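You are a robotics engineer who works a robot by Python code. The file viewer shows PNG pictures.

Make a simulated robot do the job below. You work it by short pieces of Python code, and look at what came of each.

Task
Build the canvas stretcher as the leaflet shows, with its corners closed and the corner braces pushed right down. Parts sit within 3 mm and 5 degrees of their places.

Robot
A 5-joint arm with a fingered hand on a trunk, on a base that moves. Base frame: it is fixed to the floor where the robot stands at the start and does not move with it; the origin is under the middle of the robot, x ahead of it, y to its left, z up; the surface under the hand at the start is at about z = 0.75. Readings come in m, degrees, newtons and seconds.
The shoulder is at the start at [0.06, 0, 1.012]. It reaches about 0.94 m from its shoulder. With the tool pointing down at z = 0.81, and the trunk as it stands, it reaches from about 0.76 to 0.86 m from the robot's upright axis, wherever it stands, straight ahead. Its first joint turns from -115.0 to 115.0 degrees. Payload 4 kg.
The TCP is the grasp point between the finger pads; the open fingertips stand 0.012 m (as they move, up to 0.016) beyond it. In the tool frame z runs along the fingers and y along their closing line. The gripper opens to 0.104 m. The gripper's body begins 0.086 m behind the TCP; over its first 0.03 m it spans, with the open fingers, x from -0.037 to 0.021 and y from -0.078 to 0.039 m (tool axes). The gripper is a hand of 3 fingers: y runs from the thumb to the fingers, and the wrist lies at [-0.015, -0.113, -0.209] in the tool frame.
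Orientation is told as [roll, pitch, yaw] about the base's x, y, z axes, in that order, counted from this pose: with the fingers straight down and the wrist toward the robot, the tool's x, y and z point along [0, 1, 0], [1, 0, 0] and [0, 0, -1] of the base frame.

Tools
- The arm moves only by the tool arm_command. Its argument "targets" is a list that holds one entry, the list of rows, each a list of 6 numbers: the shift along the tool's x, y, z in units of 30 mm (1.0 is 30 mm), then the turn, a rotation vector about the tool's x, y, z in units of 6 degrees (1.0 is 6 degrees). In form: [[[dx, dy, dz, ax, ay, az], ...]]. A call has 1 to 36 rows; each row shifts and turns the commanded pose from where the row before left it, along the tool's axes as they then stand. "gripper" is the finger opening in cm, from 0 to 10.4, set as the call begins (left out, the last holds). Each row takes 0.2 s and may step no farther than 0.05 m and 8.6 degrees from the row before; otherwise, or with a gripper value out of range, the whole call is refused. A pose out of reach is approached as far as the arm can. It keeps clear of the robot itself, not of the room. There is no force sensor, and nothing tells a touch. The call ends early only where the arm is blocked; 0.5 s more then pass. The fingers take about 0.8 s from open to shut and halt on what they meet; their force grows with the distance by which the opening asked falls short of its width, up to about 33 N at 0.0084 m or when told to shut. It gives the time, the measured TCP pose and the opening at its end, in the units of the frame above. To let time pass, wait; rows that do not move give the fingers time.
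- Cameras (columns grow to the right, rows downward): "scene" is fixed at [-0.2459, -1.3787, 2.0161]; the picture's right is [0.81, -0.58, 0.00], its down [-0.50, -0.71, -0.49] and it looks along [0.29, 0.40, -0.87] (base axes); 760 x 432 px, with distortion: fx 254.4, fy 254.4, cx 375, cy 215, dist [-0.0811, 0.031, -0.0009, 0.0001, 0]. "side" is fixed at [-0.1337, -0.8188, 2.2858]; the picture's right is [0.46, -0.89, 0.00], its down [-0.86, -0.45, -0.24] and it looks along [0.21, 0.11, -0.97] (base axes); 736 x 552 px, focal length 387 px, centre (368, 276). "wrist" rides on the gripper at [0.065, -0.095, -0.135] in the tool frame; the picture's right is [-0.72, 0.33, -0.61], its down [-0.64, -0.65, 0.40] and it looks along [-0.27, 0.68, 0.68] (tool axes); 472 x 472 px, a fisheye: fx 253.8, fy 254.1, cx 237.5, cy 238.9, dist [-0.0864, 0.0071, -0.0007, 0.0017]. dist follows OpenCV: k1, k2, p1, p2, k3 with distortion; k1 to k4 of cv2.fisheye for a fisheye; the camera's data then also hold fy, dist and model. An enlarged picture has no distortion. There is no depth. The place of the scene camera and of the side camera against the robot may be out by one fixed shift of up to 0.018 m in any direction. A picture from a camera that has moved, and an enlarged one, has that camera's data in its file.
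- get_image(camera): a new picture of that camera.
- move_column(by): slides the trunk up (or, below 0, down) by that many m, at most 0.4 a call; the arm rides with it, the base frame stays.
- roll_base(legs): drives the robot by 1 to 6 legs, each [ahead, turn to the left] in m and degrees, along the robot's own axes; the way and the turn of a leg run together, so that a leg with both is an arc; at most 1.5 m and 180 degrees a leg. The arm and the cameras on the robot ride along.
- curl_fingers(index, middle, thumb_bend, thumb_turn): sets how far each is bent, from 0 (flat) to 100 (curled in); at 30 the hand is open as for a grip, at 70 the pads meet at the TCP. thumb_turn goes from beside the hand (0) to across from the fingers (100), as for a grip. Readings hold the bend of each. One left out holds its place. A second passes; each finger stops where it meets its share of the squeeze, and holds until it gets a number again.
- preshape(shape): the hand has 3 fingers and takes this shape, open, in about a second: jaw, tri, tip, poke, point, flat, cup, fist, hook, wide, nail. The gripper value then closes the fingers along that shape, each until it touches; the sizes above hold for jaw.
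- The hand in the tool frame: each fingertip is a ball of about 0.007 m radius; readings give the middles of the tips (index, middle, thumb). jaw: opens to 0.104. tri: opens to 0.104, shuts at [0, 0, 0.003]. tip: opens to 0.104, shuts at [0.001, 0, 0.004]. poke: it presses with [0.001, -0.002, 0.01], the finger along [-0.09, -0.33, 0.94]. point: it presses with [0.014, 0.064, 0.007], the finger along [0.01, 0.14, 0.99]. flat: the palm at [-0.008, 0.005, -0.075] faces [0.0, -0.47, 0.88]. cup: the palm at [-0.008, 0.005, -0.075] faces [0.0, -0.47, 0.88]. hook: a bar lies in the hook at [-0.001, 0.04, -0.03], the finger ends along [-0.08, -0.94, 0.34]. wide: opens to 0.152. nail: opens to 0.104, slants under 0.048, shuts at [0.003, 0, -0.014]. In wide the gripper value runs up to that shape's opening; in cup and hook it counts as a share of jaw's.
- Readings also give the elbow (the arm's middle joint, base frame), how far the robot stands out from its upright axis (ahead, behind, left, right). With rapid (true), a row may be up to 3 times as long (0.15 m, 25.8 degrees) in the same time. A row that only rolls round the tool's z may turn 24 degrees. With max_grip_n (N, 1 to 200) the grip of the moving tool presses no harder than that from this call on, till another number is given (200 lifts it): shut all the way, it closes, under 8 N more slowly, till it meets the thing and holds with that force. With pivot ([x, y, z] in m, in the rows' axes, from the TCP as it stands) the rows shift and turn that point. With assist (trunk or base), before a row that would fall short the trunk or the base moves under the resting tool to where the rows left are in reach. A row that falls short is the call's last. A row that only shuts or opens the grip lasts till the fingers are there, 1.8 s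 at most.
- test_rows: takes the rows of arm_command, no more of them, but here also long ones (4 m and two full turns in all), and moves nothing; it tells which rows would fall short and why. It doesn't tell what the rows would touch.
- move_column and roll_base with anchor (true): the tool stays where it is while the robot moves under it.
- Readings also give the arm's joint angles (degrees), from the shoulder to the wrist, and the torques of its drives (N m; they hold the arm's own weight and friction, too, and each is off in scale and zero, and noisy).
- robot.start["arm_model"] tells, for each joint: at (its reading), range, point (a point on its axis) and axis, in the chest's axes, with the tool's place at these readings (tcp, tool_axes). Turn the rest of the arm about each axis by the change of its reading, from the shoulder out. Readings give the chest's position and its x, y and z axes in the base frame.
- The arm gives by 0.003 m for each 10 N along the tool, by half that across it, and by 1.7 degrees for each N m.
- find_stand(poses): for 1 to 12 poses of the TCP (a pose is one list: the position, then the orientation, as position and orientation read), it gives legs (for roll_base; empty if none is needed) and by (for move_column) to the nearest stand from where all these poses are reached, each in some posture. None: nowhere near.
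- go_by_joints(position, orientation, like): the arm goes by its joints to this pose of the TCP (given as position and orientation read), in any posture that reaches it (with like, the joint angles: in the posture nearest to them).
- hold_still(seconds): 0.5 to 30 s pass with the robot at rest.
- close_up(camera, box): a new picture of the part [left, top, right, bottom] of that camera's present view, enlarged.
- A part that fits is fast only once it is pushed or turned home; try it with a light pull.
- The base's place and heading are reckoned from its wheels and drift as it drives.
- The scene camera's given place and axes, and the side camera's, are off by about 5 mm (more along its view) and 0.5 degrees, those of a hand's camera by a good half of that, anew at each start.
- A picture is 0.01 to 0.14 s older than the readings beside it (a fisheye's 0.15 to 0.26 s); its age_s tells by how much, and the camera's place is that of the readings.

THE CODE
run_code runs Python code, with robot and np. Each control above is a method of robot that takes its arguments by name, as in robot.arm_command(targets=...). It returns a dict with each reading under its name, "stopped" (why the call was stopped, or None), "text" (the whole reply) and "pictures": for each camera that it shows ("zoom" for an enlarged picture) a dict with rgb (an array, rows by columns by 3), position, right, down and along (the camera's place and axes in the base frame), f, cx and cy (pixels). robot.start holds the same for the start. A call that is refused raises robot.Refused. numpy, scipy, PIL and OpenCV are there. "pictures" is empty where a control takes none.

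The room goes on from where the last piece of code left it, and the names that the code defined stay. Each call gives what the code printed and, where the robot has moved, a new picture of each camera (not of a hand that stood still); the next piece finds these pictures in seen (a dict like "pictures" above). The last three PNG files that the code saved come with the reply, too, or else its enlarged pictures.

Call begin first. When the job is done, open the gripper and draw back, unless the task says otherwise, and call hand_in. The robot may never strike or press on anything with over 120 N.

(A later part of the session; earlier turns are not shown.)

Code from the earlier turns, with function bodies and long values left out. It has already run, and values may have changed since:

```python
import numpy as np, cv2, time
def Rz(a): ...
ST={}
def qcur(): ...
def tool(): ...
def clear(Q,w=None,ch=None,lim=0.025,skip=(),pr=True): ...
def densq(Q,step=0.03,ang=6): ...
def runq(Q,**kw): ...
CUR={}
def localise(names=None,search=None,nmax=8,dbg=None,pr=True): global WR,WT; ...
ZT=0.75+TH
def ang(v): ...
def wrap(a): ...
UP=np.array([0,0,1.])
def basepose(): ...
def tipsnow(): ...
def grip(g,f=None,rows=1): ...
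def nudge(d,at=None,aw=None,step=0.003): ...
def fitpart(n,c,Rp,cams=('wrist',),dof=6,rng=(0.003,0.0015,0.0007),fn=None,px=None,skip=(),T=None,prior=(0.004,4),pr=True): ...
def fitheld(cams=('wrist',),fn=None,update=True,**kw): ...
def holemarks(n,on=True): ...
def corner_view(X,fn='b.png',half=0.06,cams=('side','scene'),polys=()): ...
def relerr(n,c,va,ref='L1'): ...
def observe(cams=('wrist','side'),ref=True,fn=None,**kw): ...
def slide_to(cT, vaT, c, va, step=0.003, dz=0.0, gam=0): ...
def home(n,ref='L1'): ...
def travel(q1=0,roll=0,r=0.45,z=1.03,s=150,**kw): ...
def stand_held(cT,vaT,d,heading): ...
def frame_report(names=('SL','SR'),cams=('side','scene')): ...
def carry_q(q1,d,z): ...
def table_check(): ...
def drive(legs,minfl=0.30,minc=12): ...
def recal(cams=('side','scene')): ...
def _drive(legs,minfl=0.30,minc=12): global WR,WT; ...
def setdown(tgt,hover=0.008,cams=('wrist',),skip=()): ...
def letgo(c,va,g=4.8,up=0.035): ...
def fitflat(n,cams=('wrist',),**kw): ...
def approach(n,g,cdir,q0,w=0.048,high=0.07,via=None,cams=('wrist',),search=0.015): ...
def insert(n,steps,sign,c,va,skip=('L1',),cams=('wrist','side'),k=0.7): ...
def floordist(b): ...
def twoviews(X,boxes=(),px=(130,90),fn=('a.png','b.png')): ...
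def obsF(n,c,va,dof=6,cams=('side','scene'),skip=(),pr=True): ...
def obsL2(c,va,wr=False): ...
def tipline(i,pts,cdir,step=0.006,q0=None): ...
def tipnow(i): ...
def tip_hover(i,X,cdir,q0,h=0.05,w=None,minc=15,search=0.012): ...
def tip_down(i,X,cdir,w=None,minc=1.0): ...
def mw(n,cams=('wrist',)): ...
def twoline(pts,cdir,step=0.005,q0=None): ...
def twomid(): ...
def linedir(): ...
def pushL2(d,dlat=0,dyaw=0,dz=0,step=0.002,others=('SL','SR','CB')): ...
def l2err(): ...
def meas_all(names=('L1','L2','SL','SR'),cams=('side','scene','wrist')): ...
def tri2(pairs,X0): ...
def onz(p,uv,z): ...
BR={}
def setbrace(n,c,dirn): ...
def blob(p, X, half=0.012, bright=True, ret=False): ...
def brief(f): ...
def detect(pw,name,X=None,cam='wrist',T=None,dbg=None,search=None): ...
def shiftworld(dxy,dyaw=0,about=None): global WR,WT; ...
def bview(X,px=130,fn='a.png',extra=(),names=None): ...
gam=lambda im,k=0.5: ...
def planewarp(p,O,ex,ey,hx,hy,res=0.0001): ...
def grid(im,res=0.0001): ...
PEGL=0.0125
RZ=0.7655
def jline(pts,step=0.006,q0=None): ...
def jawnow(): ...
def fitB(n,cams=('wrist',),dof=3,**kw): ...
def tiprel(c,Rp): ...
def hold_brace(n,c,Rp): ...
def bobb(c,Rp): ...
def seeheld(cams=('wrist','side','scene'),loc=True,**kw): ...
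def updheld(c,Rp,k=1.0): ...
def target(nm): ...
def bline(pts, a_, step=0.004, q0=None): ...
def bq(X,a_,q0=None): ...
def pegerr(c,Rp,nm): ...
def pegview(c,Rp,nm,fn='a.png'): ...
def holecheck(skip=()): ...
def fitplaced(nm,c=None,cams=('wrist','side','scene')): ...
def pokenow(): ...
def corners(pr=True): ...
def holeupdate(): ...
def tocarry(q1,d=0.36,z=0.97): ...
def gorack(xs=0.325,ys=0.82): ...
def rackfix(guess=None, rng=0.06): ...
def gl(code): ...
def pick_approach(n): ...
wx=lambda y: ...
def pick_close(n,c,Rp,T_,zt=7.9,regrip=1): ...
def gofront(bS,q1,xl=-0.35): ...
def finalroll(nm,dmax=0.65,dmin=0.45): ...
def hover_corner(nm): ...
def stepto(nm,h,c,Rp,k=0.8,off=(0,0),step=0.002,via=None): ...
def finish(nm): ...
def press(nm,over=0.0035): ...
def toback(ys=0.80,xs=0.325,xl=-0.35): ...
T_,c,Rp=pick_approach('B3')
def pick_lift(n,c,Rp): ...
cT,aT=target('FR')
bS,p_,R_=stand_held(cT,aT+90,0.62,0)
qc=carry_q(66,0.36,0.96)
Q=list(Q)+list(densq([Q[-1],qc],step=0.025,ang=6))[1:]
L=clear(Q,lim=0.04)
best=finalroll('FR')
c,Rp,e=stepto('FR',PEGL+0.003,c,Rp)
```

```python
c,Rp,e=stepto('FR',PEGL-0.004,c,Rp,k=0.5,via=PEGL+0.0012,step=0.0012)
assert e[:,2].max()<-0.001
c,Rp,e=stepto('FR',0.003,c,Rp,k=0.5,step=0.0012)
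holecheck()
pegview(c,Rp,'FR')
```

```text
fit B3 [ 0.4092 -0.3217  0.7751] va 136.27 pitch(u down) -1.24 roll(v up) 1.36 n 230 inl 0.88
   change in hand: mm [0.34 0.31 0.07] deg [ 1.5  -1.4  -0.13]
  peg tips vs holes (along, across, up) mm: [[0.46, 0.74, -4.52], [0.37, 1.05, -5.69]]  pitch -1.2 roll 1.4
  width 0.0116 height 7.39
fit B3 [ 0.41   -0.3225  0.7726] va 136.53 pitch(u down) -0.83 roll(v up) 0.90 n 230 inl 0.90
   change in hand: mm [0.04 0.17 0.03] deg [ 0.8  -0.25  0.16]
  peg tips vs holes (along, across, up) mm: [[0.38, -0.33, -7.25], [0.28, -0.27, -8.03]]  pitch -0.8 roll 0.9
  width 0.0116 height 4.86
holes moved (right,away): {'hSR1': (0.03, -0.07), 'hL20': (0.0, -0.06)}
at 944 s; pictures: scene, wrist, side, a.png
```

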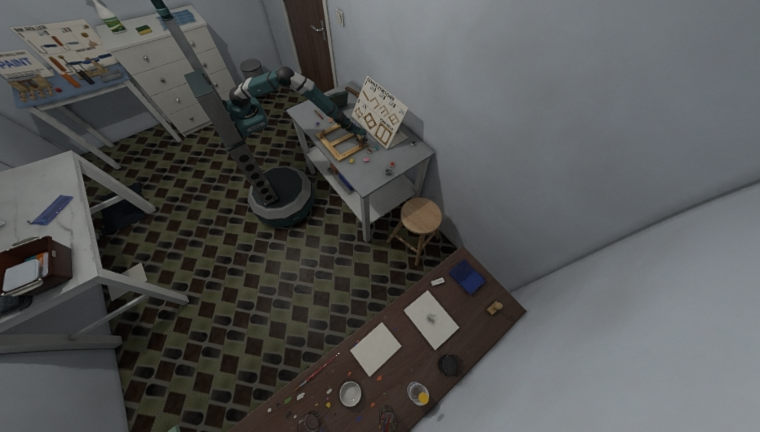

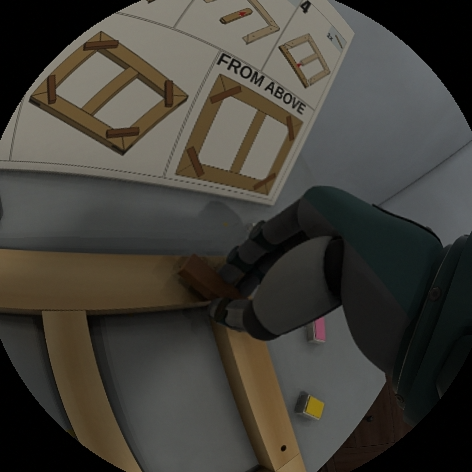

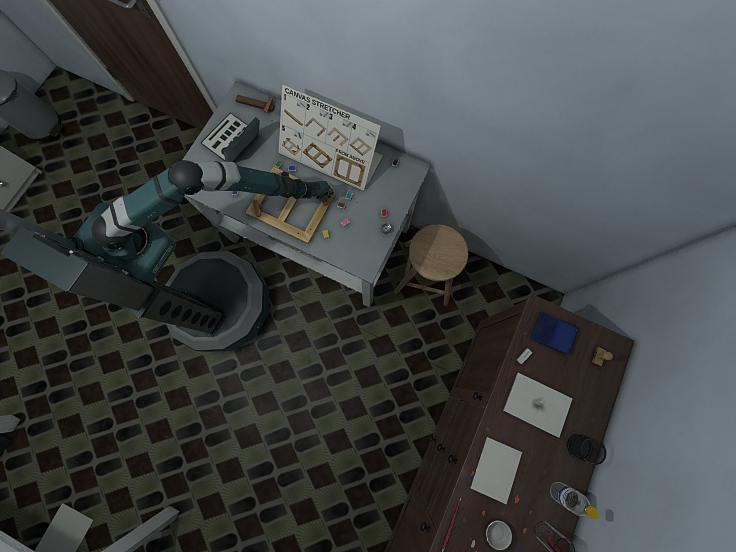

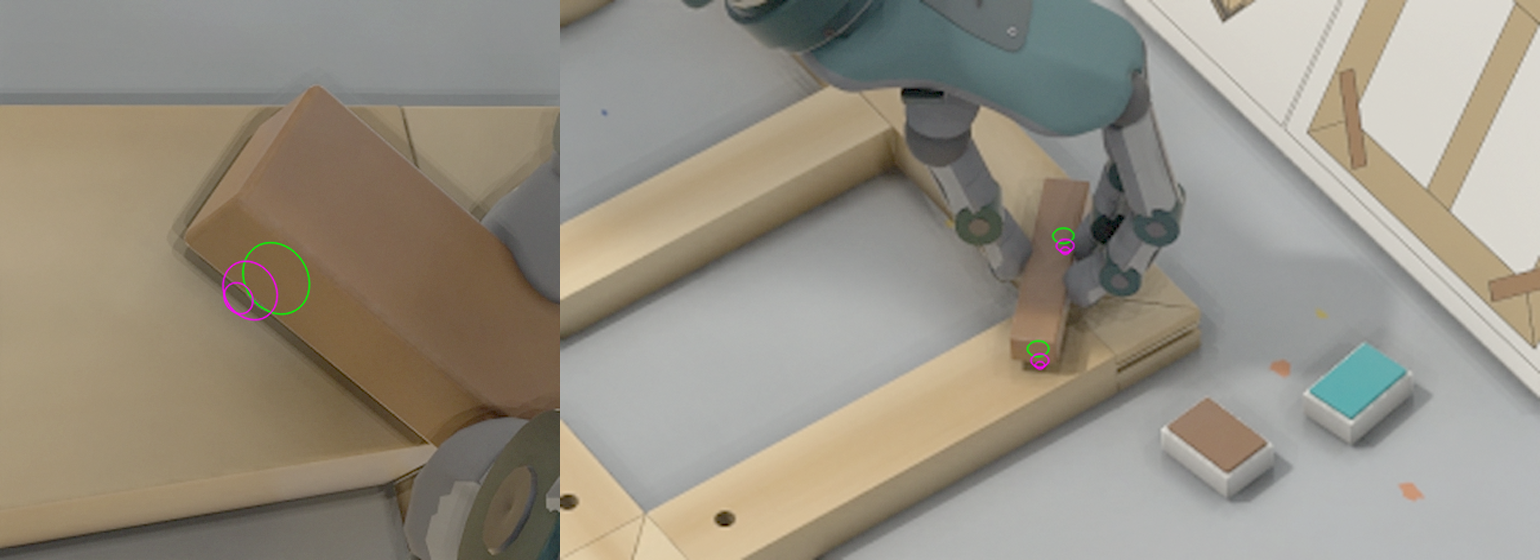

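```python
nudge(np.array([0,0,-0.0012]))
c,Rp=finish('FR')
assert abs(c[2]-ZT)<0.002
c,Rp=press('FR',over=0.007)
z=bview(c,px=130,names=[],extra=[bobb(c,Rp)])
```

```text
grip 0.0279 [[0.0058, 0.0204, 0.0036], [-0.0108, 0.0216, 0.0039], [0.0002, -0.0222, 0.0034]] [59.0, 60.0, 59.0, 100.0]
FR brace: height -0.02 (ends -0.32 / 0.29) along -0.14 across -0.10 yaw 0.67 roll 1.6
holes moved (right,away): {'hSR1': (0.05, -0.06), 'hL20': (0.0, -0.06)}
 off [ 0.3  0.2 -3.7] tip [0.0017, 0.0002, 0.0028] -> [0.0017, 0.0002, 0.0028] torque change [ 0.2  6.5 -0.2  3.1  0.   1.7 -0.1]
 off [-0.5  0.2 -4.9] tip [0.0017, 0.0002, 0.0028] -> [0.0017, 0.0002, 0.0028] torque change [-0.1  7.4 -0.3  3.8 -0.1  1.9 -0.2]
FR brace: height -0.22 (ends -0.46 / 0.01) along -0.06 across -0.63 yaw 0.41 roll 1.6
holes moved (right,away): {'hSR1': (0.04, 0.21), 'hL20': (0.0, -0.06)}
at 964 s; pictures: scene, wrist, side, a.png
```

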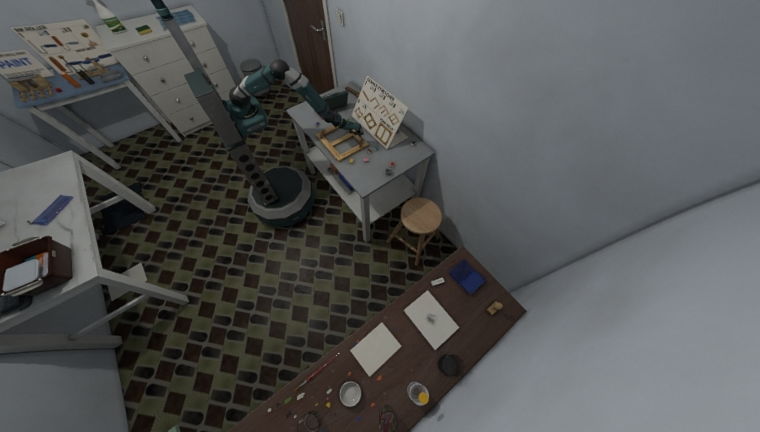

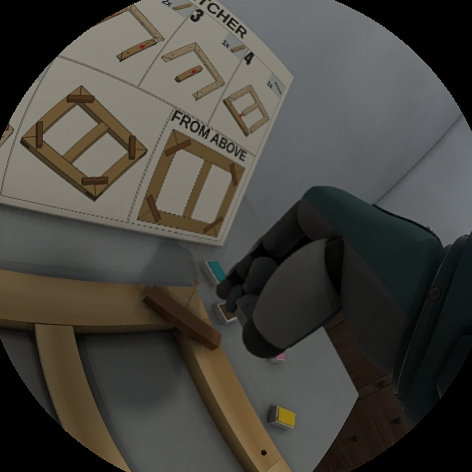

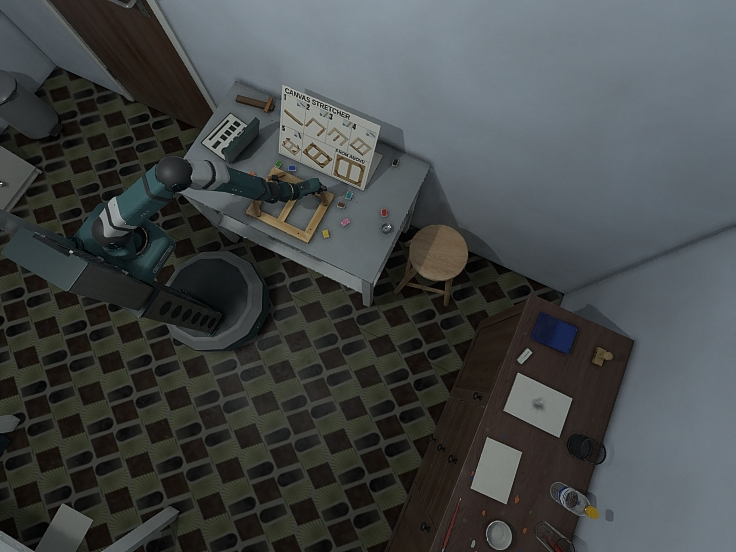

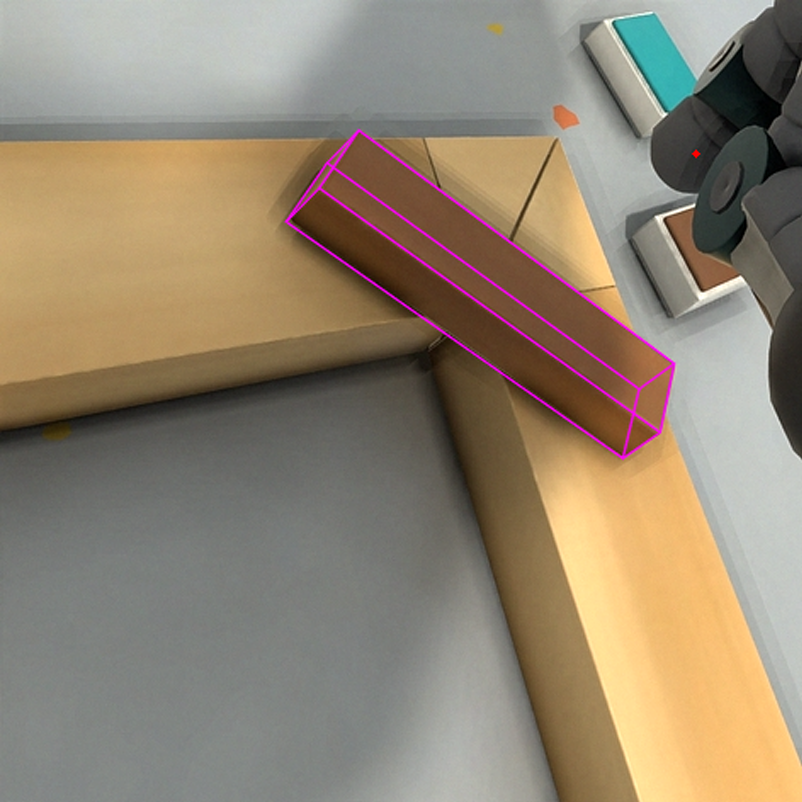

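```python
toback(0.77,0.335)
holeupdate()
rackfix();print(basepose())
z=bview(np.array([0.66,0.19,0.76]),px=200)
```

```text
grip 0.0293 [[0.0059, 0.0198, 0.0038], [-0.0112, 0.0204, 0.0045], [-0.0002, -0.022, 0.003]] [61.0, 59.0, 58.0, 100.0]
clear: []
end [ -0.35     0.1168 -90.    ] floor {'legL': 0.387} arm []
odometry [ -0.3518   0.1153 -88.3222] taken [ -0.3509   0.1161 -89.1611]
end [ -0.3605   0.7699 -89.1611] floor {} arm []
odometry [ -0.36     0.7606 -89.1211] taken [ -0.3603   0.7653 -89.1411]
clear: []
end [ 0.335   0.7649 -0.    ] floor {} arm []
odometry [ 0.3233  0.7503 -1.7851] taken [ 0.3291  0.7576 -0.8926]
[ 0.3336  0.7521 -1.9485]
holes moved (right,away): {'hSR1': (0.14, 0.37, 2), 'hL20': (0.08, 0.05, 2)}
  NR short bar out -0.33, long bar out 0.40, hole spacing 53.72
spots found at [0.     0.0012 0.    ] score 3.430141
loc shift mm [-0.2  0.  -0.8] deg [-0.04 -0.07  0.01] {'w1': 0.04, 'w2': 0.01, 'w3': 0.04, 'b4': 0.12, 'w4': 0.11}
tool [0.5456 0.3271 1.0016] [ -0.05   2.71 -72.01] model tilt err [-0.08 -0.03 -0.05]
[ 0.3335  0.7512 -1.9891]
at 990 s; pictures: scene, wrist, side, a.png
```

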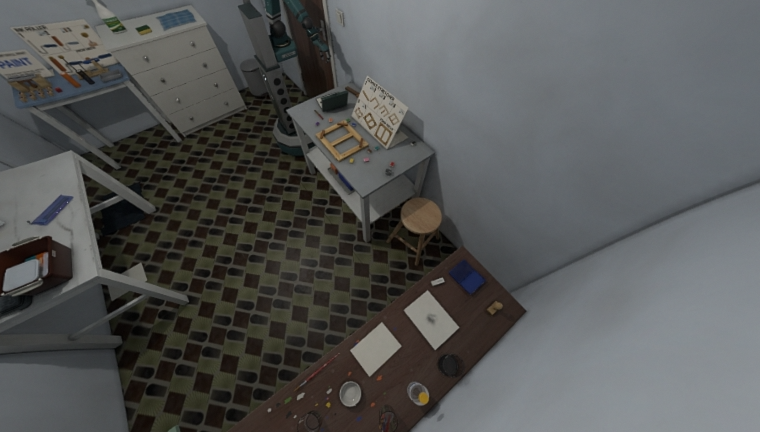

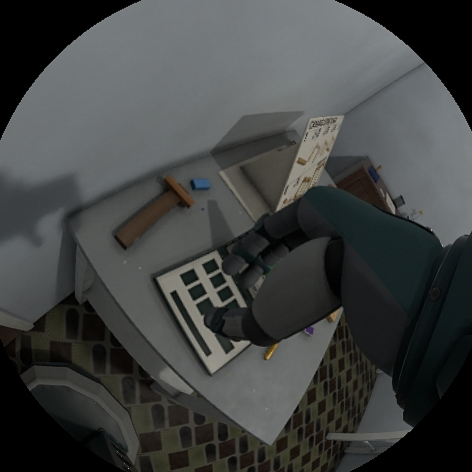

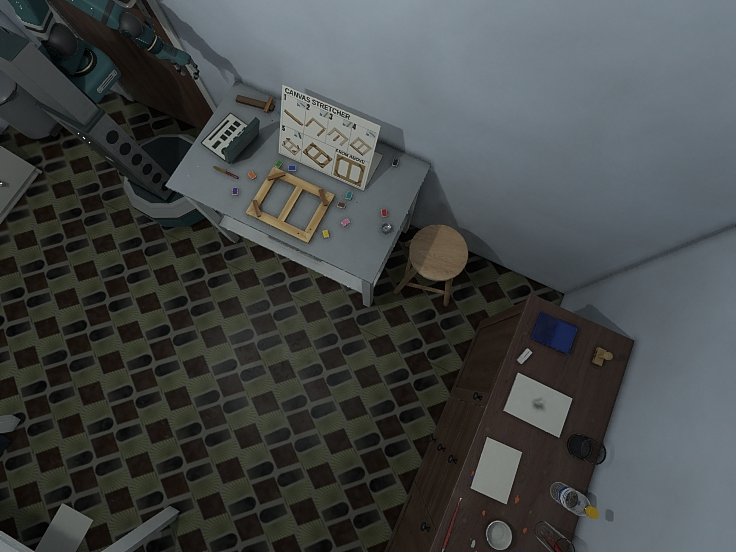

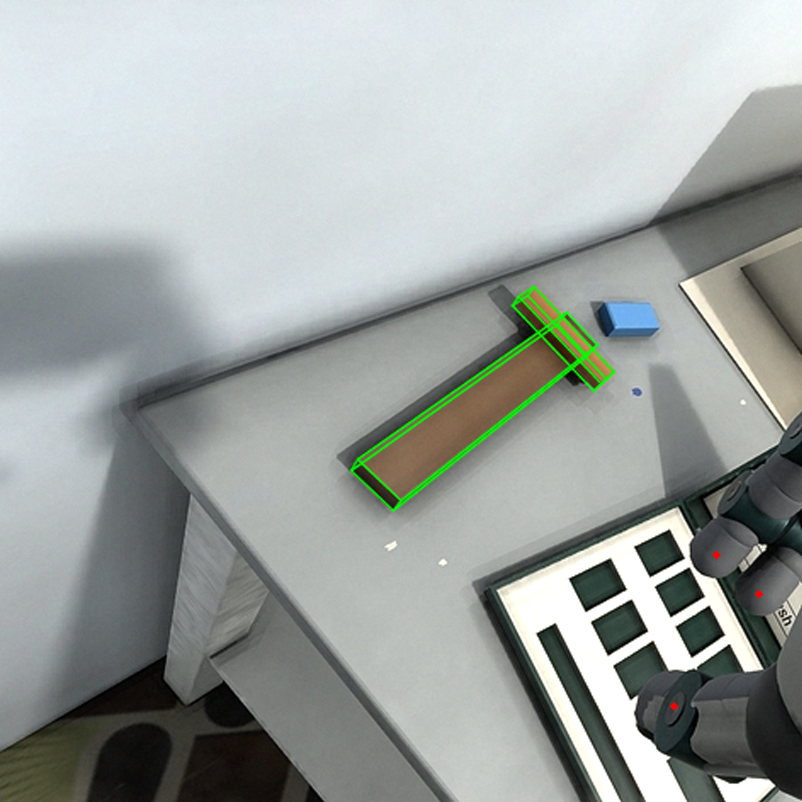

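```python
grip(2.6)
T_,c,Rp=pick_approach('B4')
z=bview(c,px=150)
```

```text
grip 0.0256 [[0.0062, 0.0199, 0.0039], [-0.0115, 0.0208, 0.0043], [0.0003, -0.0206, 0.003]] [60.0, 60.0, 60.0, 100.0]
[63.6069 57.3054 78.6205  5.9055  2.4113] True c -67.5252356379017
clear: [(32.5, 'B4', 'thumb', 19), (33.2, 'B4', 'index', 19), (34.2, 'B4', 'middle', 19)]
LOCALISE: too few []
tool [0.6966 0.119  0.8174] [  1.62  -1.1  -67.72] model tilt err [ 0.09 -0.11 -0.23]
fit B4 [0.6958 0.119  0.7655] va 100.23 pitch(u down) 0.00 roll(v up) 0.00 n 328 inl 0.92
clear: [(3.7, 'B4', 'index', 8), (5.1, 'B4', 'thumb', 8), (6.1, 'rack', 'thumb', 8), (7.1, 'B4', 'middle', 8), (7.6, 'rack', 'index', 8), (7.6, 'rack', 'middle', 8)]
LOCALISE: too few []
fit B4 [0.6963 0.1204 0.7655] va 102.03 pitch(u down) 0.00 roll(v up) 0.00 n 194 inl 0.79
tips in brace frame (along, across, up): [[11.5, -16.0, 14.4], [-5.7, -20.2, 13.5], [-1.8, 22.7, 14.3]]
at 997 s; pictures: scene, wrist, side, a.png
```

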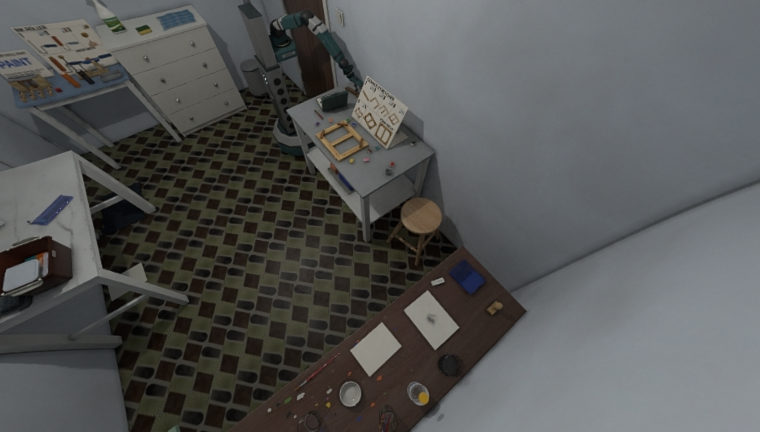

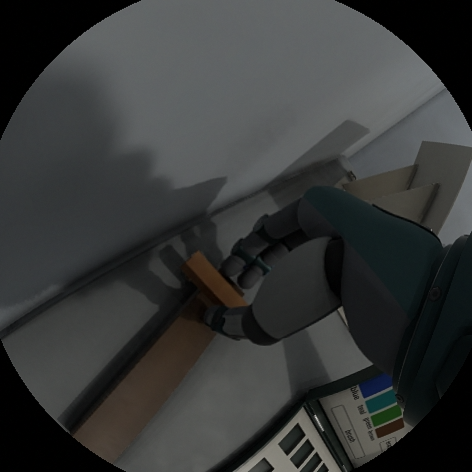

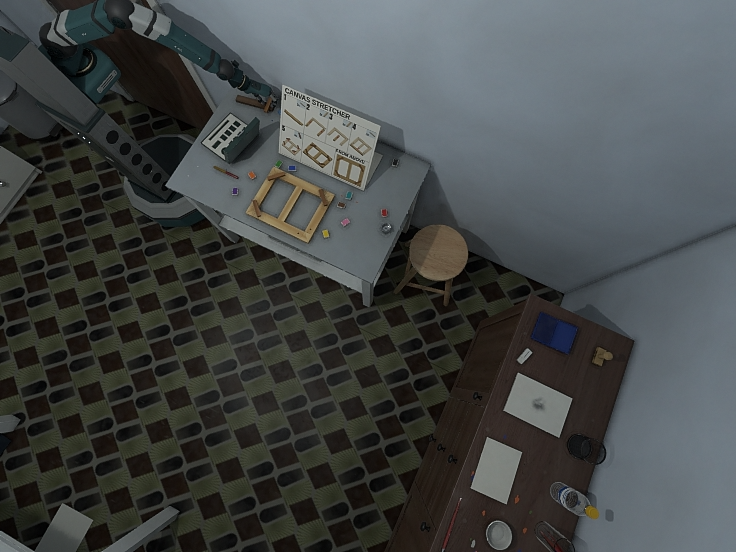

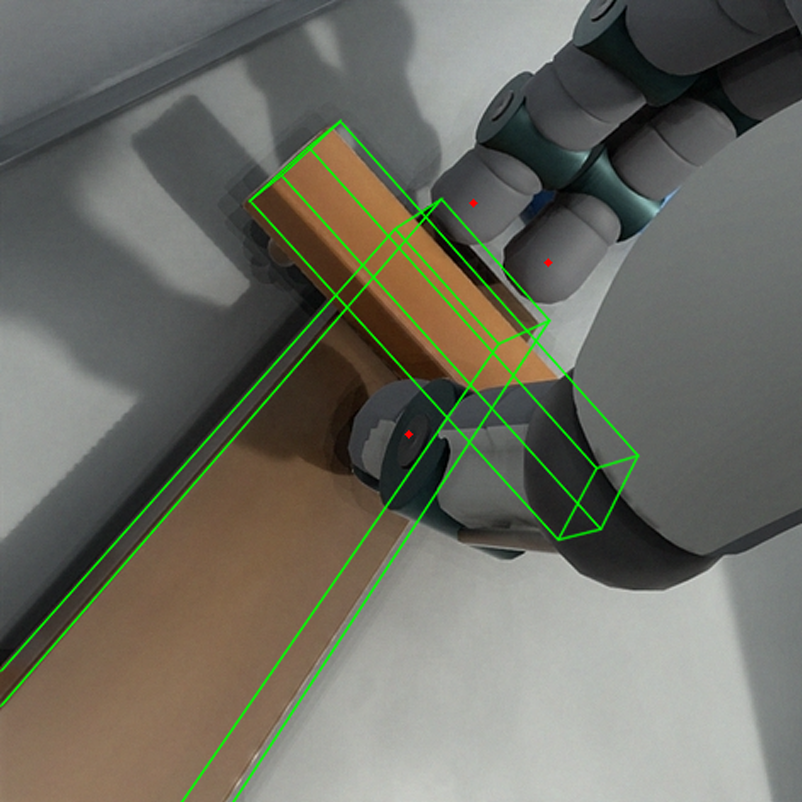

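```python
c,Rp,T=fitpart('B4',BR['B4'][0]+UP*0.001,Rz(10.6),('wrist',),dof=3);c=np.r_[c[:2],RZ+0.001];T_=tiprel(c,Rp)
c6,R6,T=fitpart('B4',c,Rp,('wrist',),dof=6)
setbrace('B4',c,ang(Rp[:,0]))
mid=(T_[2,1]+T_[:2,1].mean())/2;print('centre offset',mid)
nudge(-Rp[:,1]*mid/1000*0.7+UP*(8.8-T_[:,2].mean())/1000);localise(pr=False)
c,Rp,T=fitpart('B4',c,Rp,('wrist',),dof=3);c=np.r_[c[:2],RZ+0.001];T_=tiprel(c,Rp);print(ST['joint torques'])
z=bview(c,px=150,names=[],extra=[bobb(c,Rp)])
```

```text
fit B4 [0.696  0.1217 0.7665] va 100.87 pitch(u down) 0.00 roll(v up) 0.00 n 92 inl 0.80
tips in brace frame (along, across, up): [[11.8, -17.0, 13.4], [-5.3, -21.5, 12.5], [-2.3, 21.4, 13.3]]
fit B4 [0.6955 0.1203 0.7652] va 98.39 pitch(u down) 2.81 roll(v up) -2.30 n 93 inl 0.99
centre offset 1.0761881095233914
LOCALISE: too few []
fit B4 [0.6959 0.12   0.7665] va 100.59 pitch(u down) 0.00 roll(v up) 0.00 n 92 inl 0.67
tips in brace frame (along, across, up): [[11.8, -18.0, 10.4], [-5.3, -22.6, 9.5], [-2.5, 20.4, 10.3]]
[-0.49, -19.87, 0.5, -4.78, 0.19, -0.73, 0.04]
at 999 s; pictures: scene, wrist, side, a.png
```

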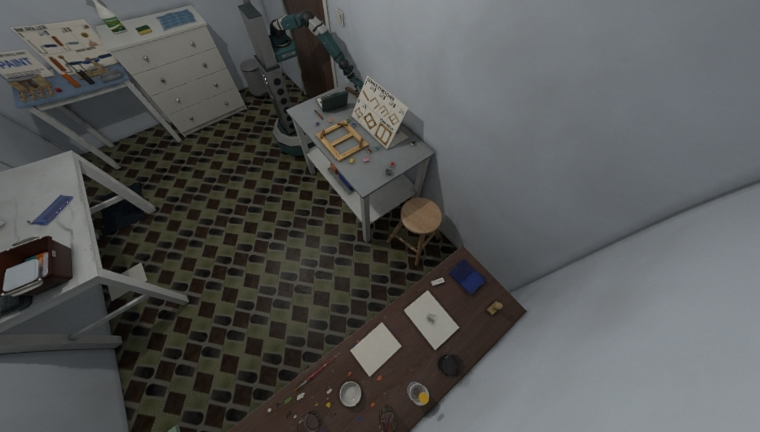

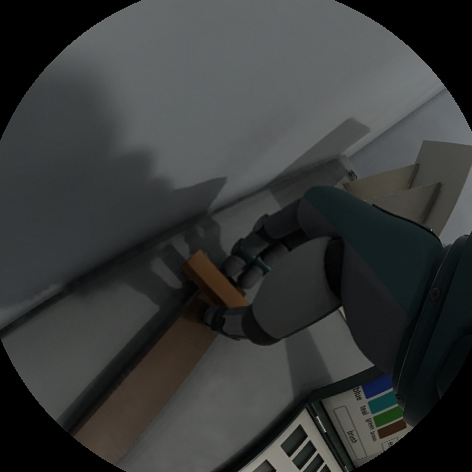

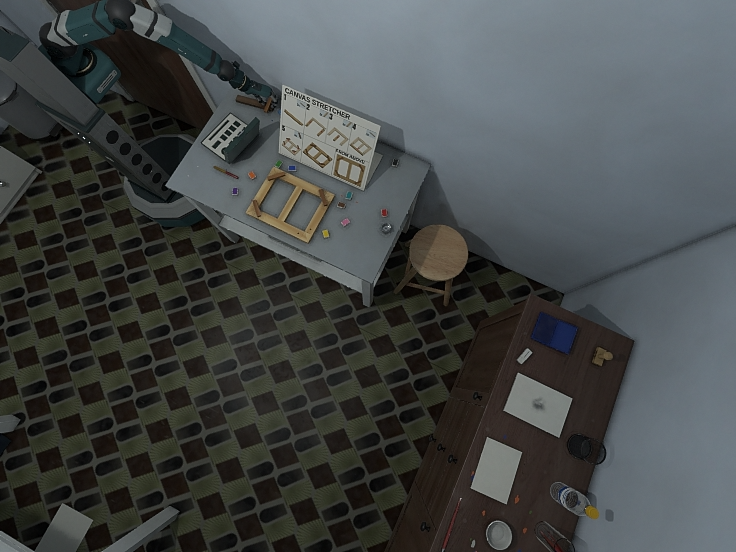

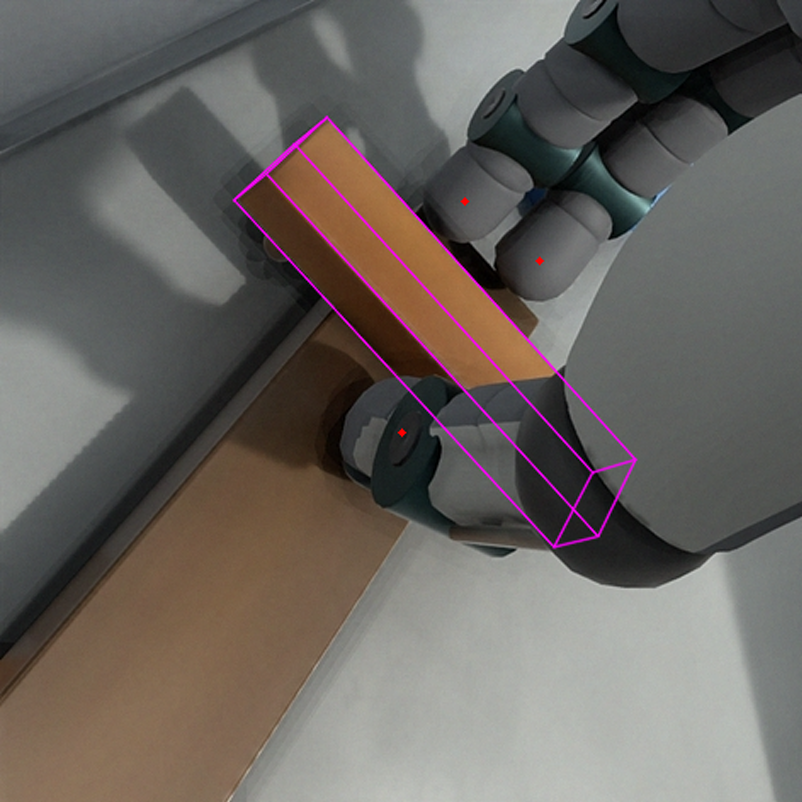

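```python
setbrace('B4',c,ang(Rp[:,0]))
c,Rp=pick_close('B4',c,Rp,T_,zt=8.3,regrip=1)
z=bview(c,px=150,names=[],extra=[bobb(c,Rp)])
```

```text
LOCALISE: too few []
tips in brace frame (along, across, up): [[11.2, -18.3, 8.9], [-5.9, -22.9, 8.1], [-3.0, 20.1, 8.9]]
   torques [-0.42, -18.99, 0.53, -4.57, 0.21, -0.43, 0.07]
grip 0.0108 [[0.0066, 0.0102, 0.0042], [-0.0107, 0.0117, 0.0043], [0.0001, -0.0151, 0.0032]] [67.0, 67.0, 64.0, 100.0]
grip 0.0218 [[0.0064, 0.0159, 0.004], [-0.0107, 0.0172, 0.0042], [0.0001, -0.0212, 0.0031]] [63.0, 62.0, 60.0, 100.0]
grip 0.0109 [[0.0061, 0.0088, 0.0035], [-0.0108, 0.0118, 0.0045], [0.0002, -0.0166, 0.0027]] [68.0, 67.0, 63.0, 100.0]
LOCALISE: too few []
fit B4 [0.6972 0.1225 0.7678] va 113.08 pitch(u down) -5.69 roll(v up) 0.88 n 190 inl 0.88
tips in brace frame (along, across, up): [[5.9, -10.5, 7.1], [-11.1, -13.4, 7.5], [0.2, 15.0, 7.4]]
skew in hand 0.41668665380245784
at 1004 s; pictures: scene, wrist, side, a.png
```

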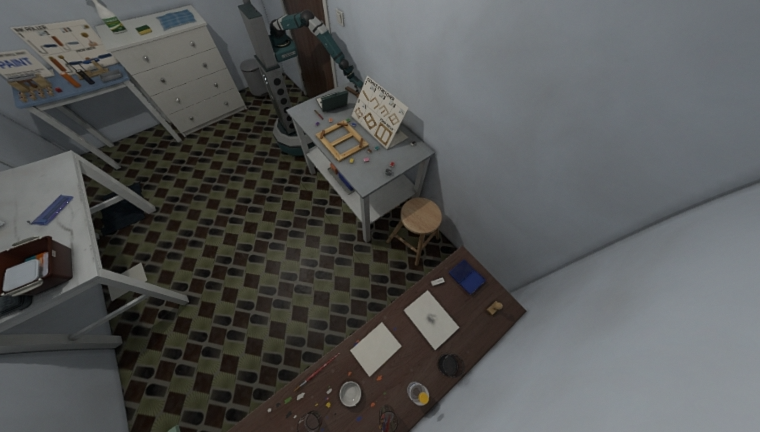

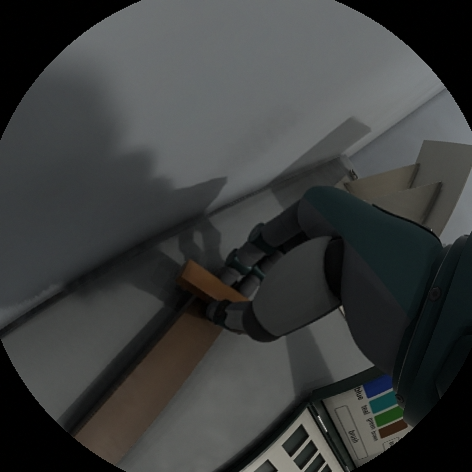

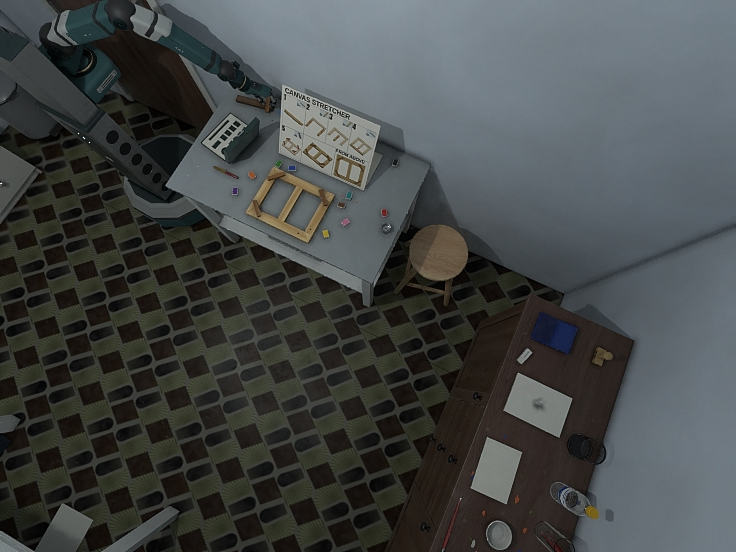

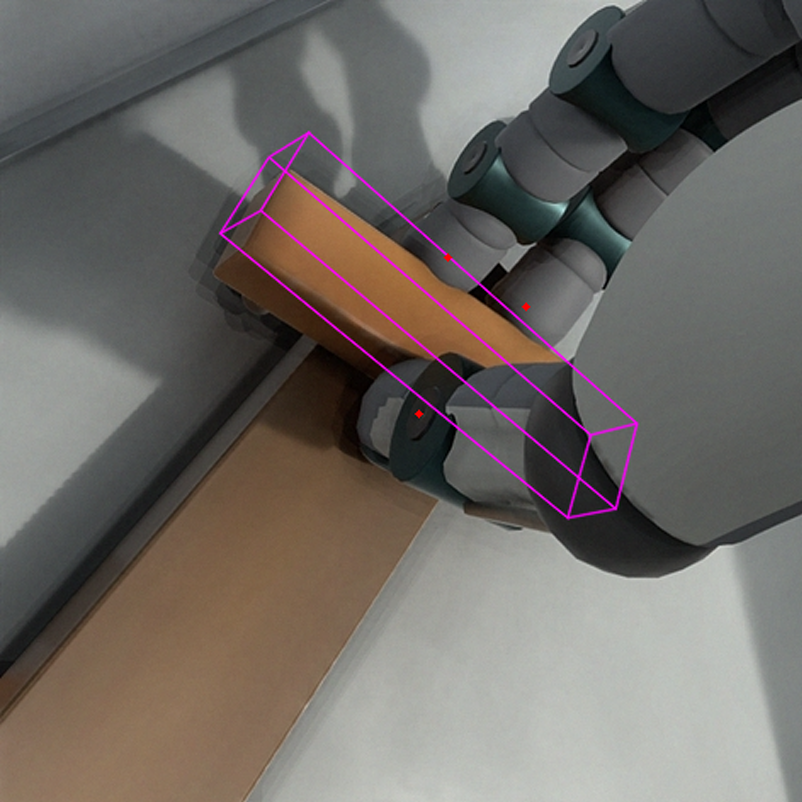

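```python
a_=ang(tool()[1][:,1])+90;tp=tipsnow();cc=(tp[2]+(tp[0]*0.65+tp[1]*0.35))/2
for sk in (6,10):
    c,Rp,T=fitpart('B4',np.r_[cc[:2],RZ+0.001],Rz(a_+sk),('wrist',),dof=3,rng=(0.004,0.0015,0.0007));c=np.r_[c[:2],RZ+0.001];tiprel(c,Rp);print('skew',wrap(ang(Rp[:,0])-a_))
z=bview(c,px=150,names=[],extra=[bobb(c,Rp)])
twoviews(c,[bobb(c,Rp)],px=(45,35),fn=('b.png','c.png'))
```

```text
fit B4 [0.6943 0.1229 0.7665] va 115.75 pitch(u down) 0.00 roll(v up) 0.00 n 81 inl 0.85
tips in brace frame (along, across, up): [[7.0, -12.4, 8.8], [-10.0, -14.5, 7.5], [2.5, 13.3, 9.0]]
skew 3.093996206147267
fit B4 [0.6962 0.1238 0.7665] va 115.71 pitch(u down) 0.00 roll(v up) 0.00 n 84 inl 0.79
tips in brace frame (along, across, up): [[5.0, -12.4, 8.8], [-12.0, -14.5, 7.5], [0.4, 13.3, 9.0]]
skew 3.0525176175090962
at 1004 s; pictures: a.png, b.png, c.png
```

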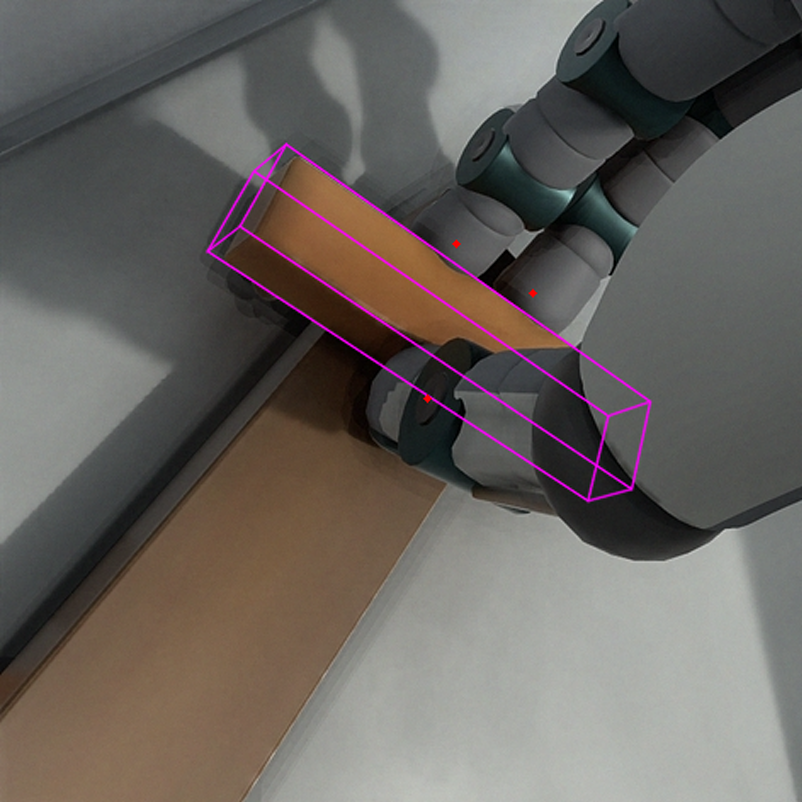

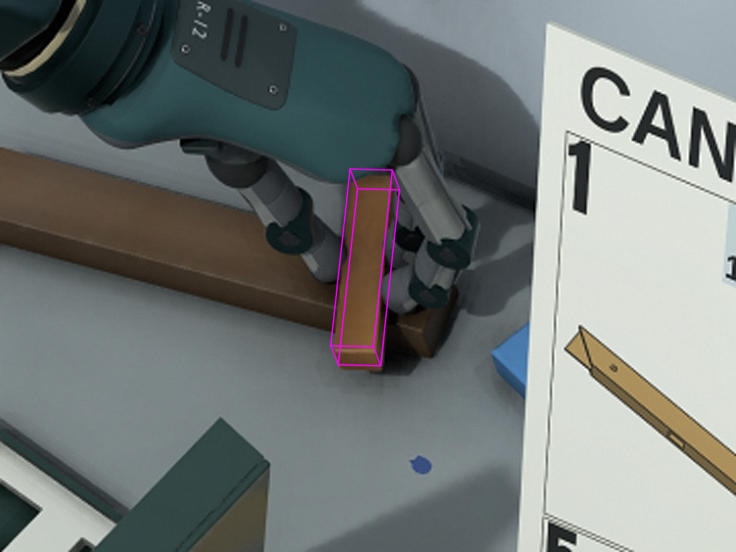

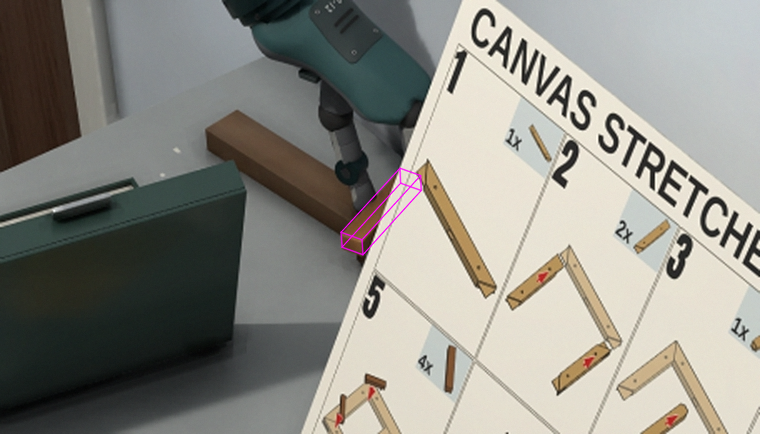

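```python
c=np.array([0.6943,0.1229,RZ+0.001]);Rp=Rz(25.75)
hold_brace('B4',c,Rp)
runq(jline([jawnow()+UP*0.004,jawnow()+UP*0.03],step=0.004))
runq(jline([jawnow()+np.array([-0.01,0.05,0.025])],step=0.012))
c,Rp=seeheld();tiprel(c,Rp);print(CUR['n'],ST['gripper_width'],'skew',wrap(ang(Rp[:,0])-ang(tool()[1][:,1])-90))
z=bview(c,px=150,names=['rack'],extra=[bobb(c,Rp)])
twoviews(c,[bobb(c,Rp)],px=(45,35),fn=('b.png','c.png'))
```

```text
fit B4 [0.6836 0.1728 0.8183] va 117.04 pitch(u down) 1.19 roll(v up) 2.53 n 251 inl 0.94
   change in hand: mm [-0.43  0.4  -0.45] deg [2.22 1.03 0.07]
tips in brace frame (along, across, up): [[7.3, -12.4, 9.9], [-9.7, -14.6, 8.3], [2.3, 13.5, 8.1]]
2 0.0107 skew 3.1872309008027173
at 1008 s; pictures: scene, wrist, side, a.png, b.png, c.png
```

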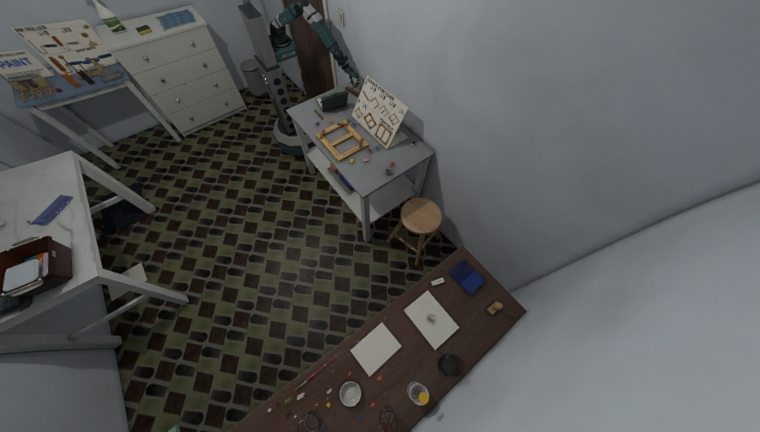

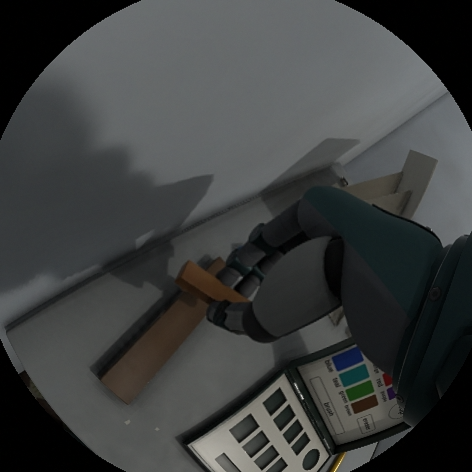

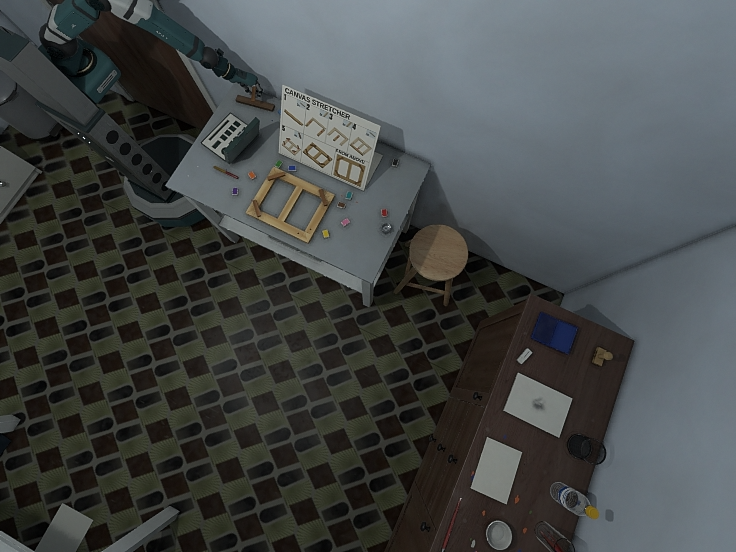

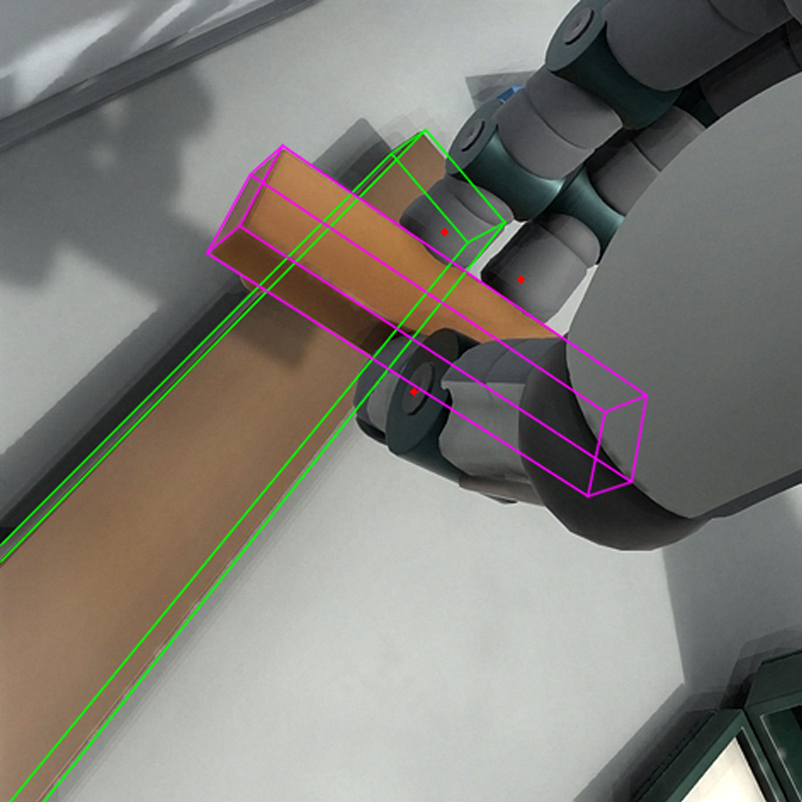

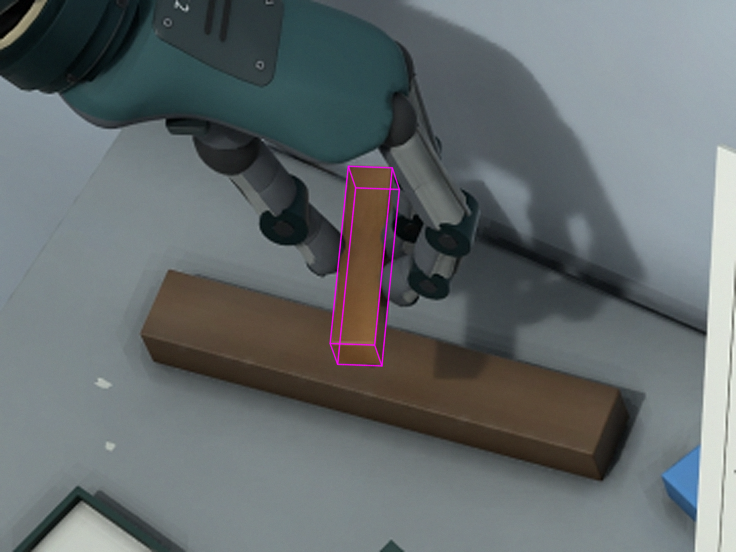

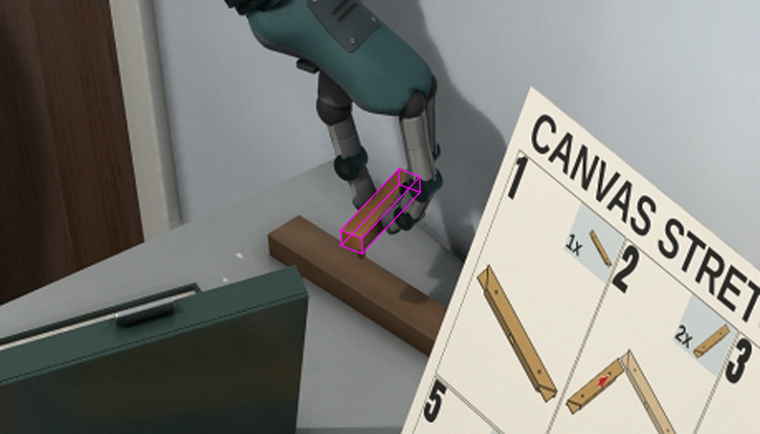

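```python
updheld(c,Rp,0.6)
cT,aT=target('NR');bS,p_,R_=stand_held(cT,aT+90,0.53,0);print(bS,floordist(bS))
qc=carry_q(66,0.36,0.96)
Q=densq([qcur(),qc],step=0.025,ang=6)
L=clear(Q,lim=0.04);assert not L or L[0][0]>8;runq(Q)
gofront(bS,-46,xl=-0.36)
c,Rp=seeheld(loc=False);tiprel(c,Rp)
z=bview(c,px=150,names=[],extra=[bobb(c,Rp)])
```

```text
[-0.2548 -0.8063  0.    ] [('legR', 0.472), ('dresser', 0.478), ('under', 0.584)]
clear: []
end [ -0.36   0.77 -90.  ] floor {} arm []
odometry [ -0.3552   0.7684 -89.7514] taken [ -0.3576   0.7692 -89.8757]
clear: []
end [ -0.3563   0.25   -89.8757] floor {} arm []
odometry [ -0.3546   0.2435 -89.6516] taken [ -0.3554   0.2468 -89.7637]
[ -0.3649   0.2467 -90.4765] 0.0105
end [-0.3737 -0.8063  0.    ] floor {} arm []
odometry [-0.3617 -0.8001 -0.4621] taken [-0.3677 -0.8032 -0.231 ]
loc shift mm [-1.7  3.3 -0.1] deg [-0.07  0.08  0.38] {'purple': 0.02, 'orange': 0.06, 'hL20': 0.11, 'sb1': 0.28, 'sb2': 0.1, 'blue': 0.06}
tool [ 0.0117 -0.445   0.9622] [ 1.49 -1.08 44.33] model tilt err [ 0.02  0.01 -0.04]
[-0.3664 -0.8012  0.0547] [-0.2548 -0.8063  0.    ] 0.0087
fit B4 [ 0.0122 -0.4472  0.9476] va -131.58 pitch(u down) -0.71 roll(v up) -2.34 n 197 inl 0.95
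   change in hand: mm [-0.2  -2.33 -2.21] deg [-3.69 -1.33  0.93]
tips in brace frame (along, across, up): [[7.4, -10.9, 10.1], [-10.6, -10.9, 10.7], [2.9, 15.3, 10.9]]
at 1036 s; pictures: scene, wrist, side, a.png
```

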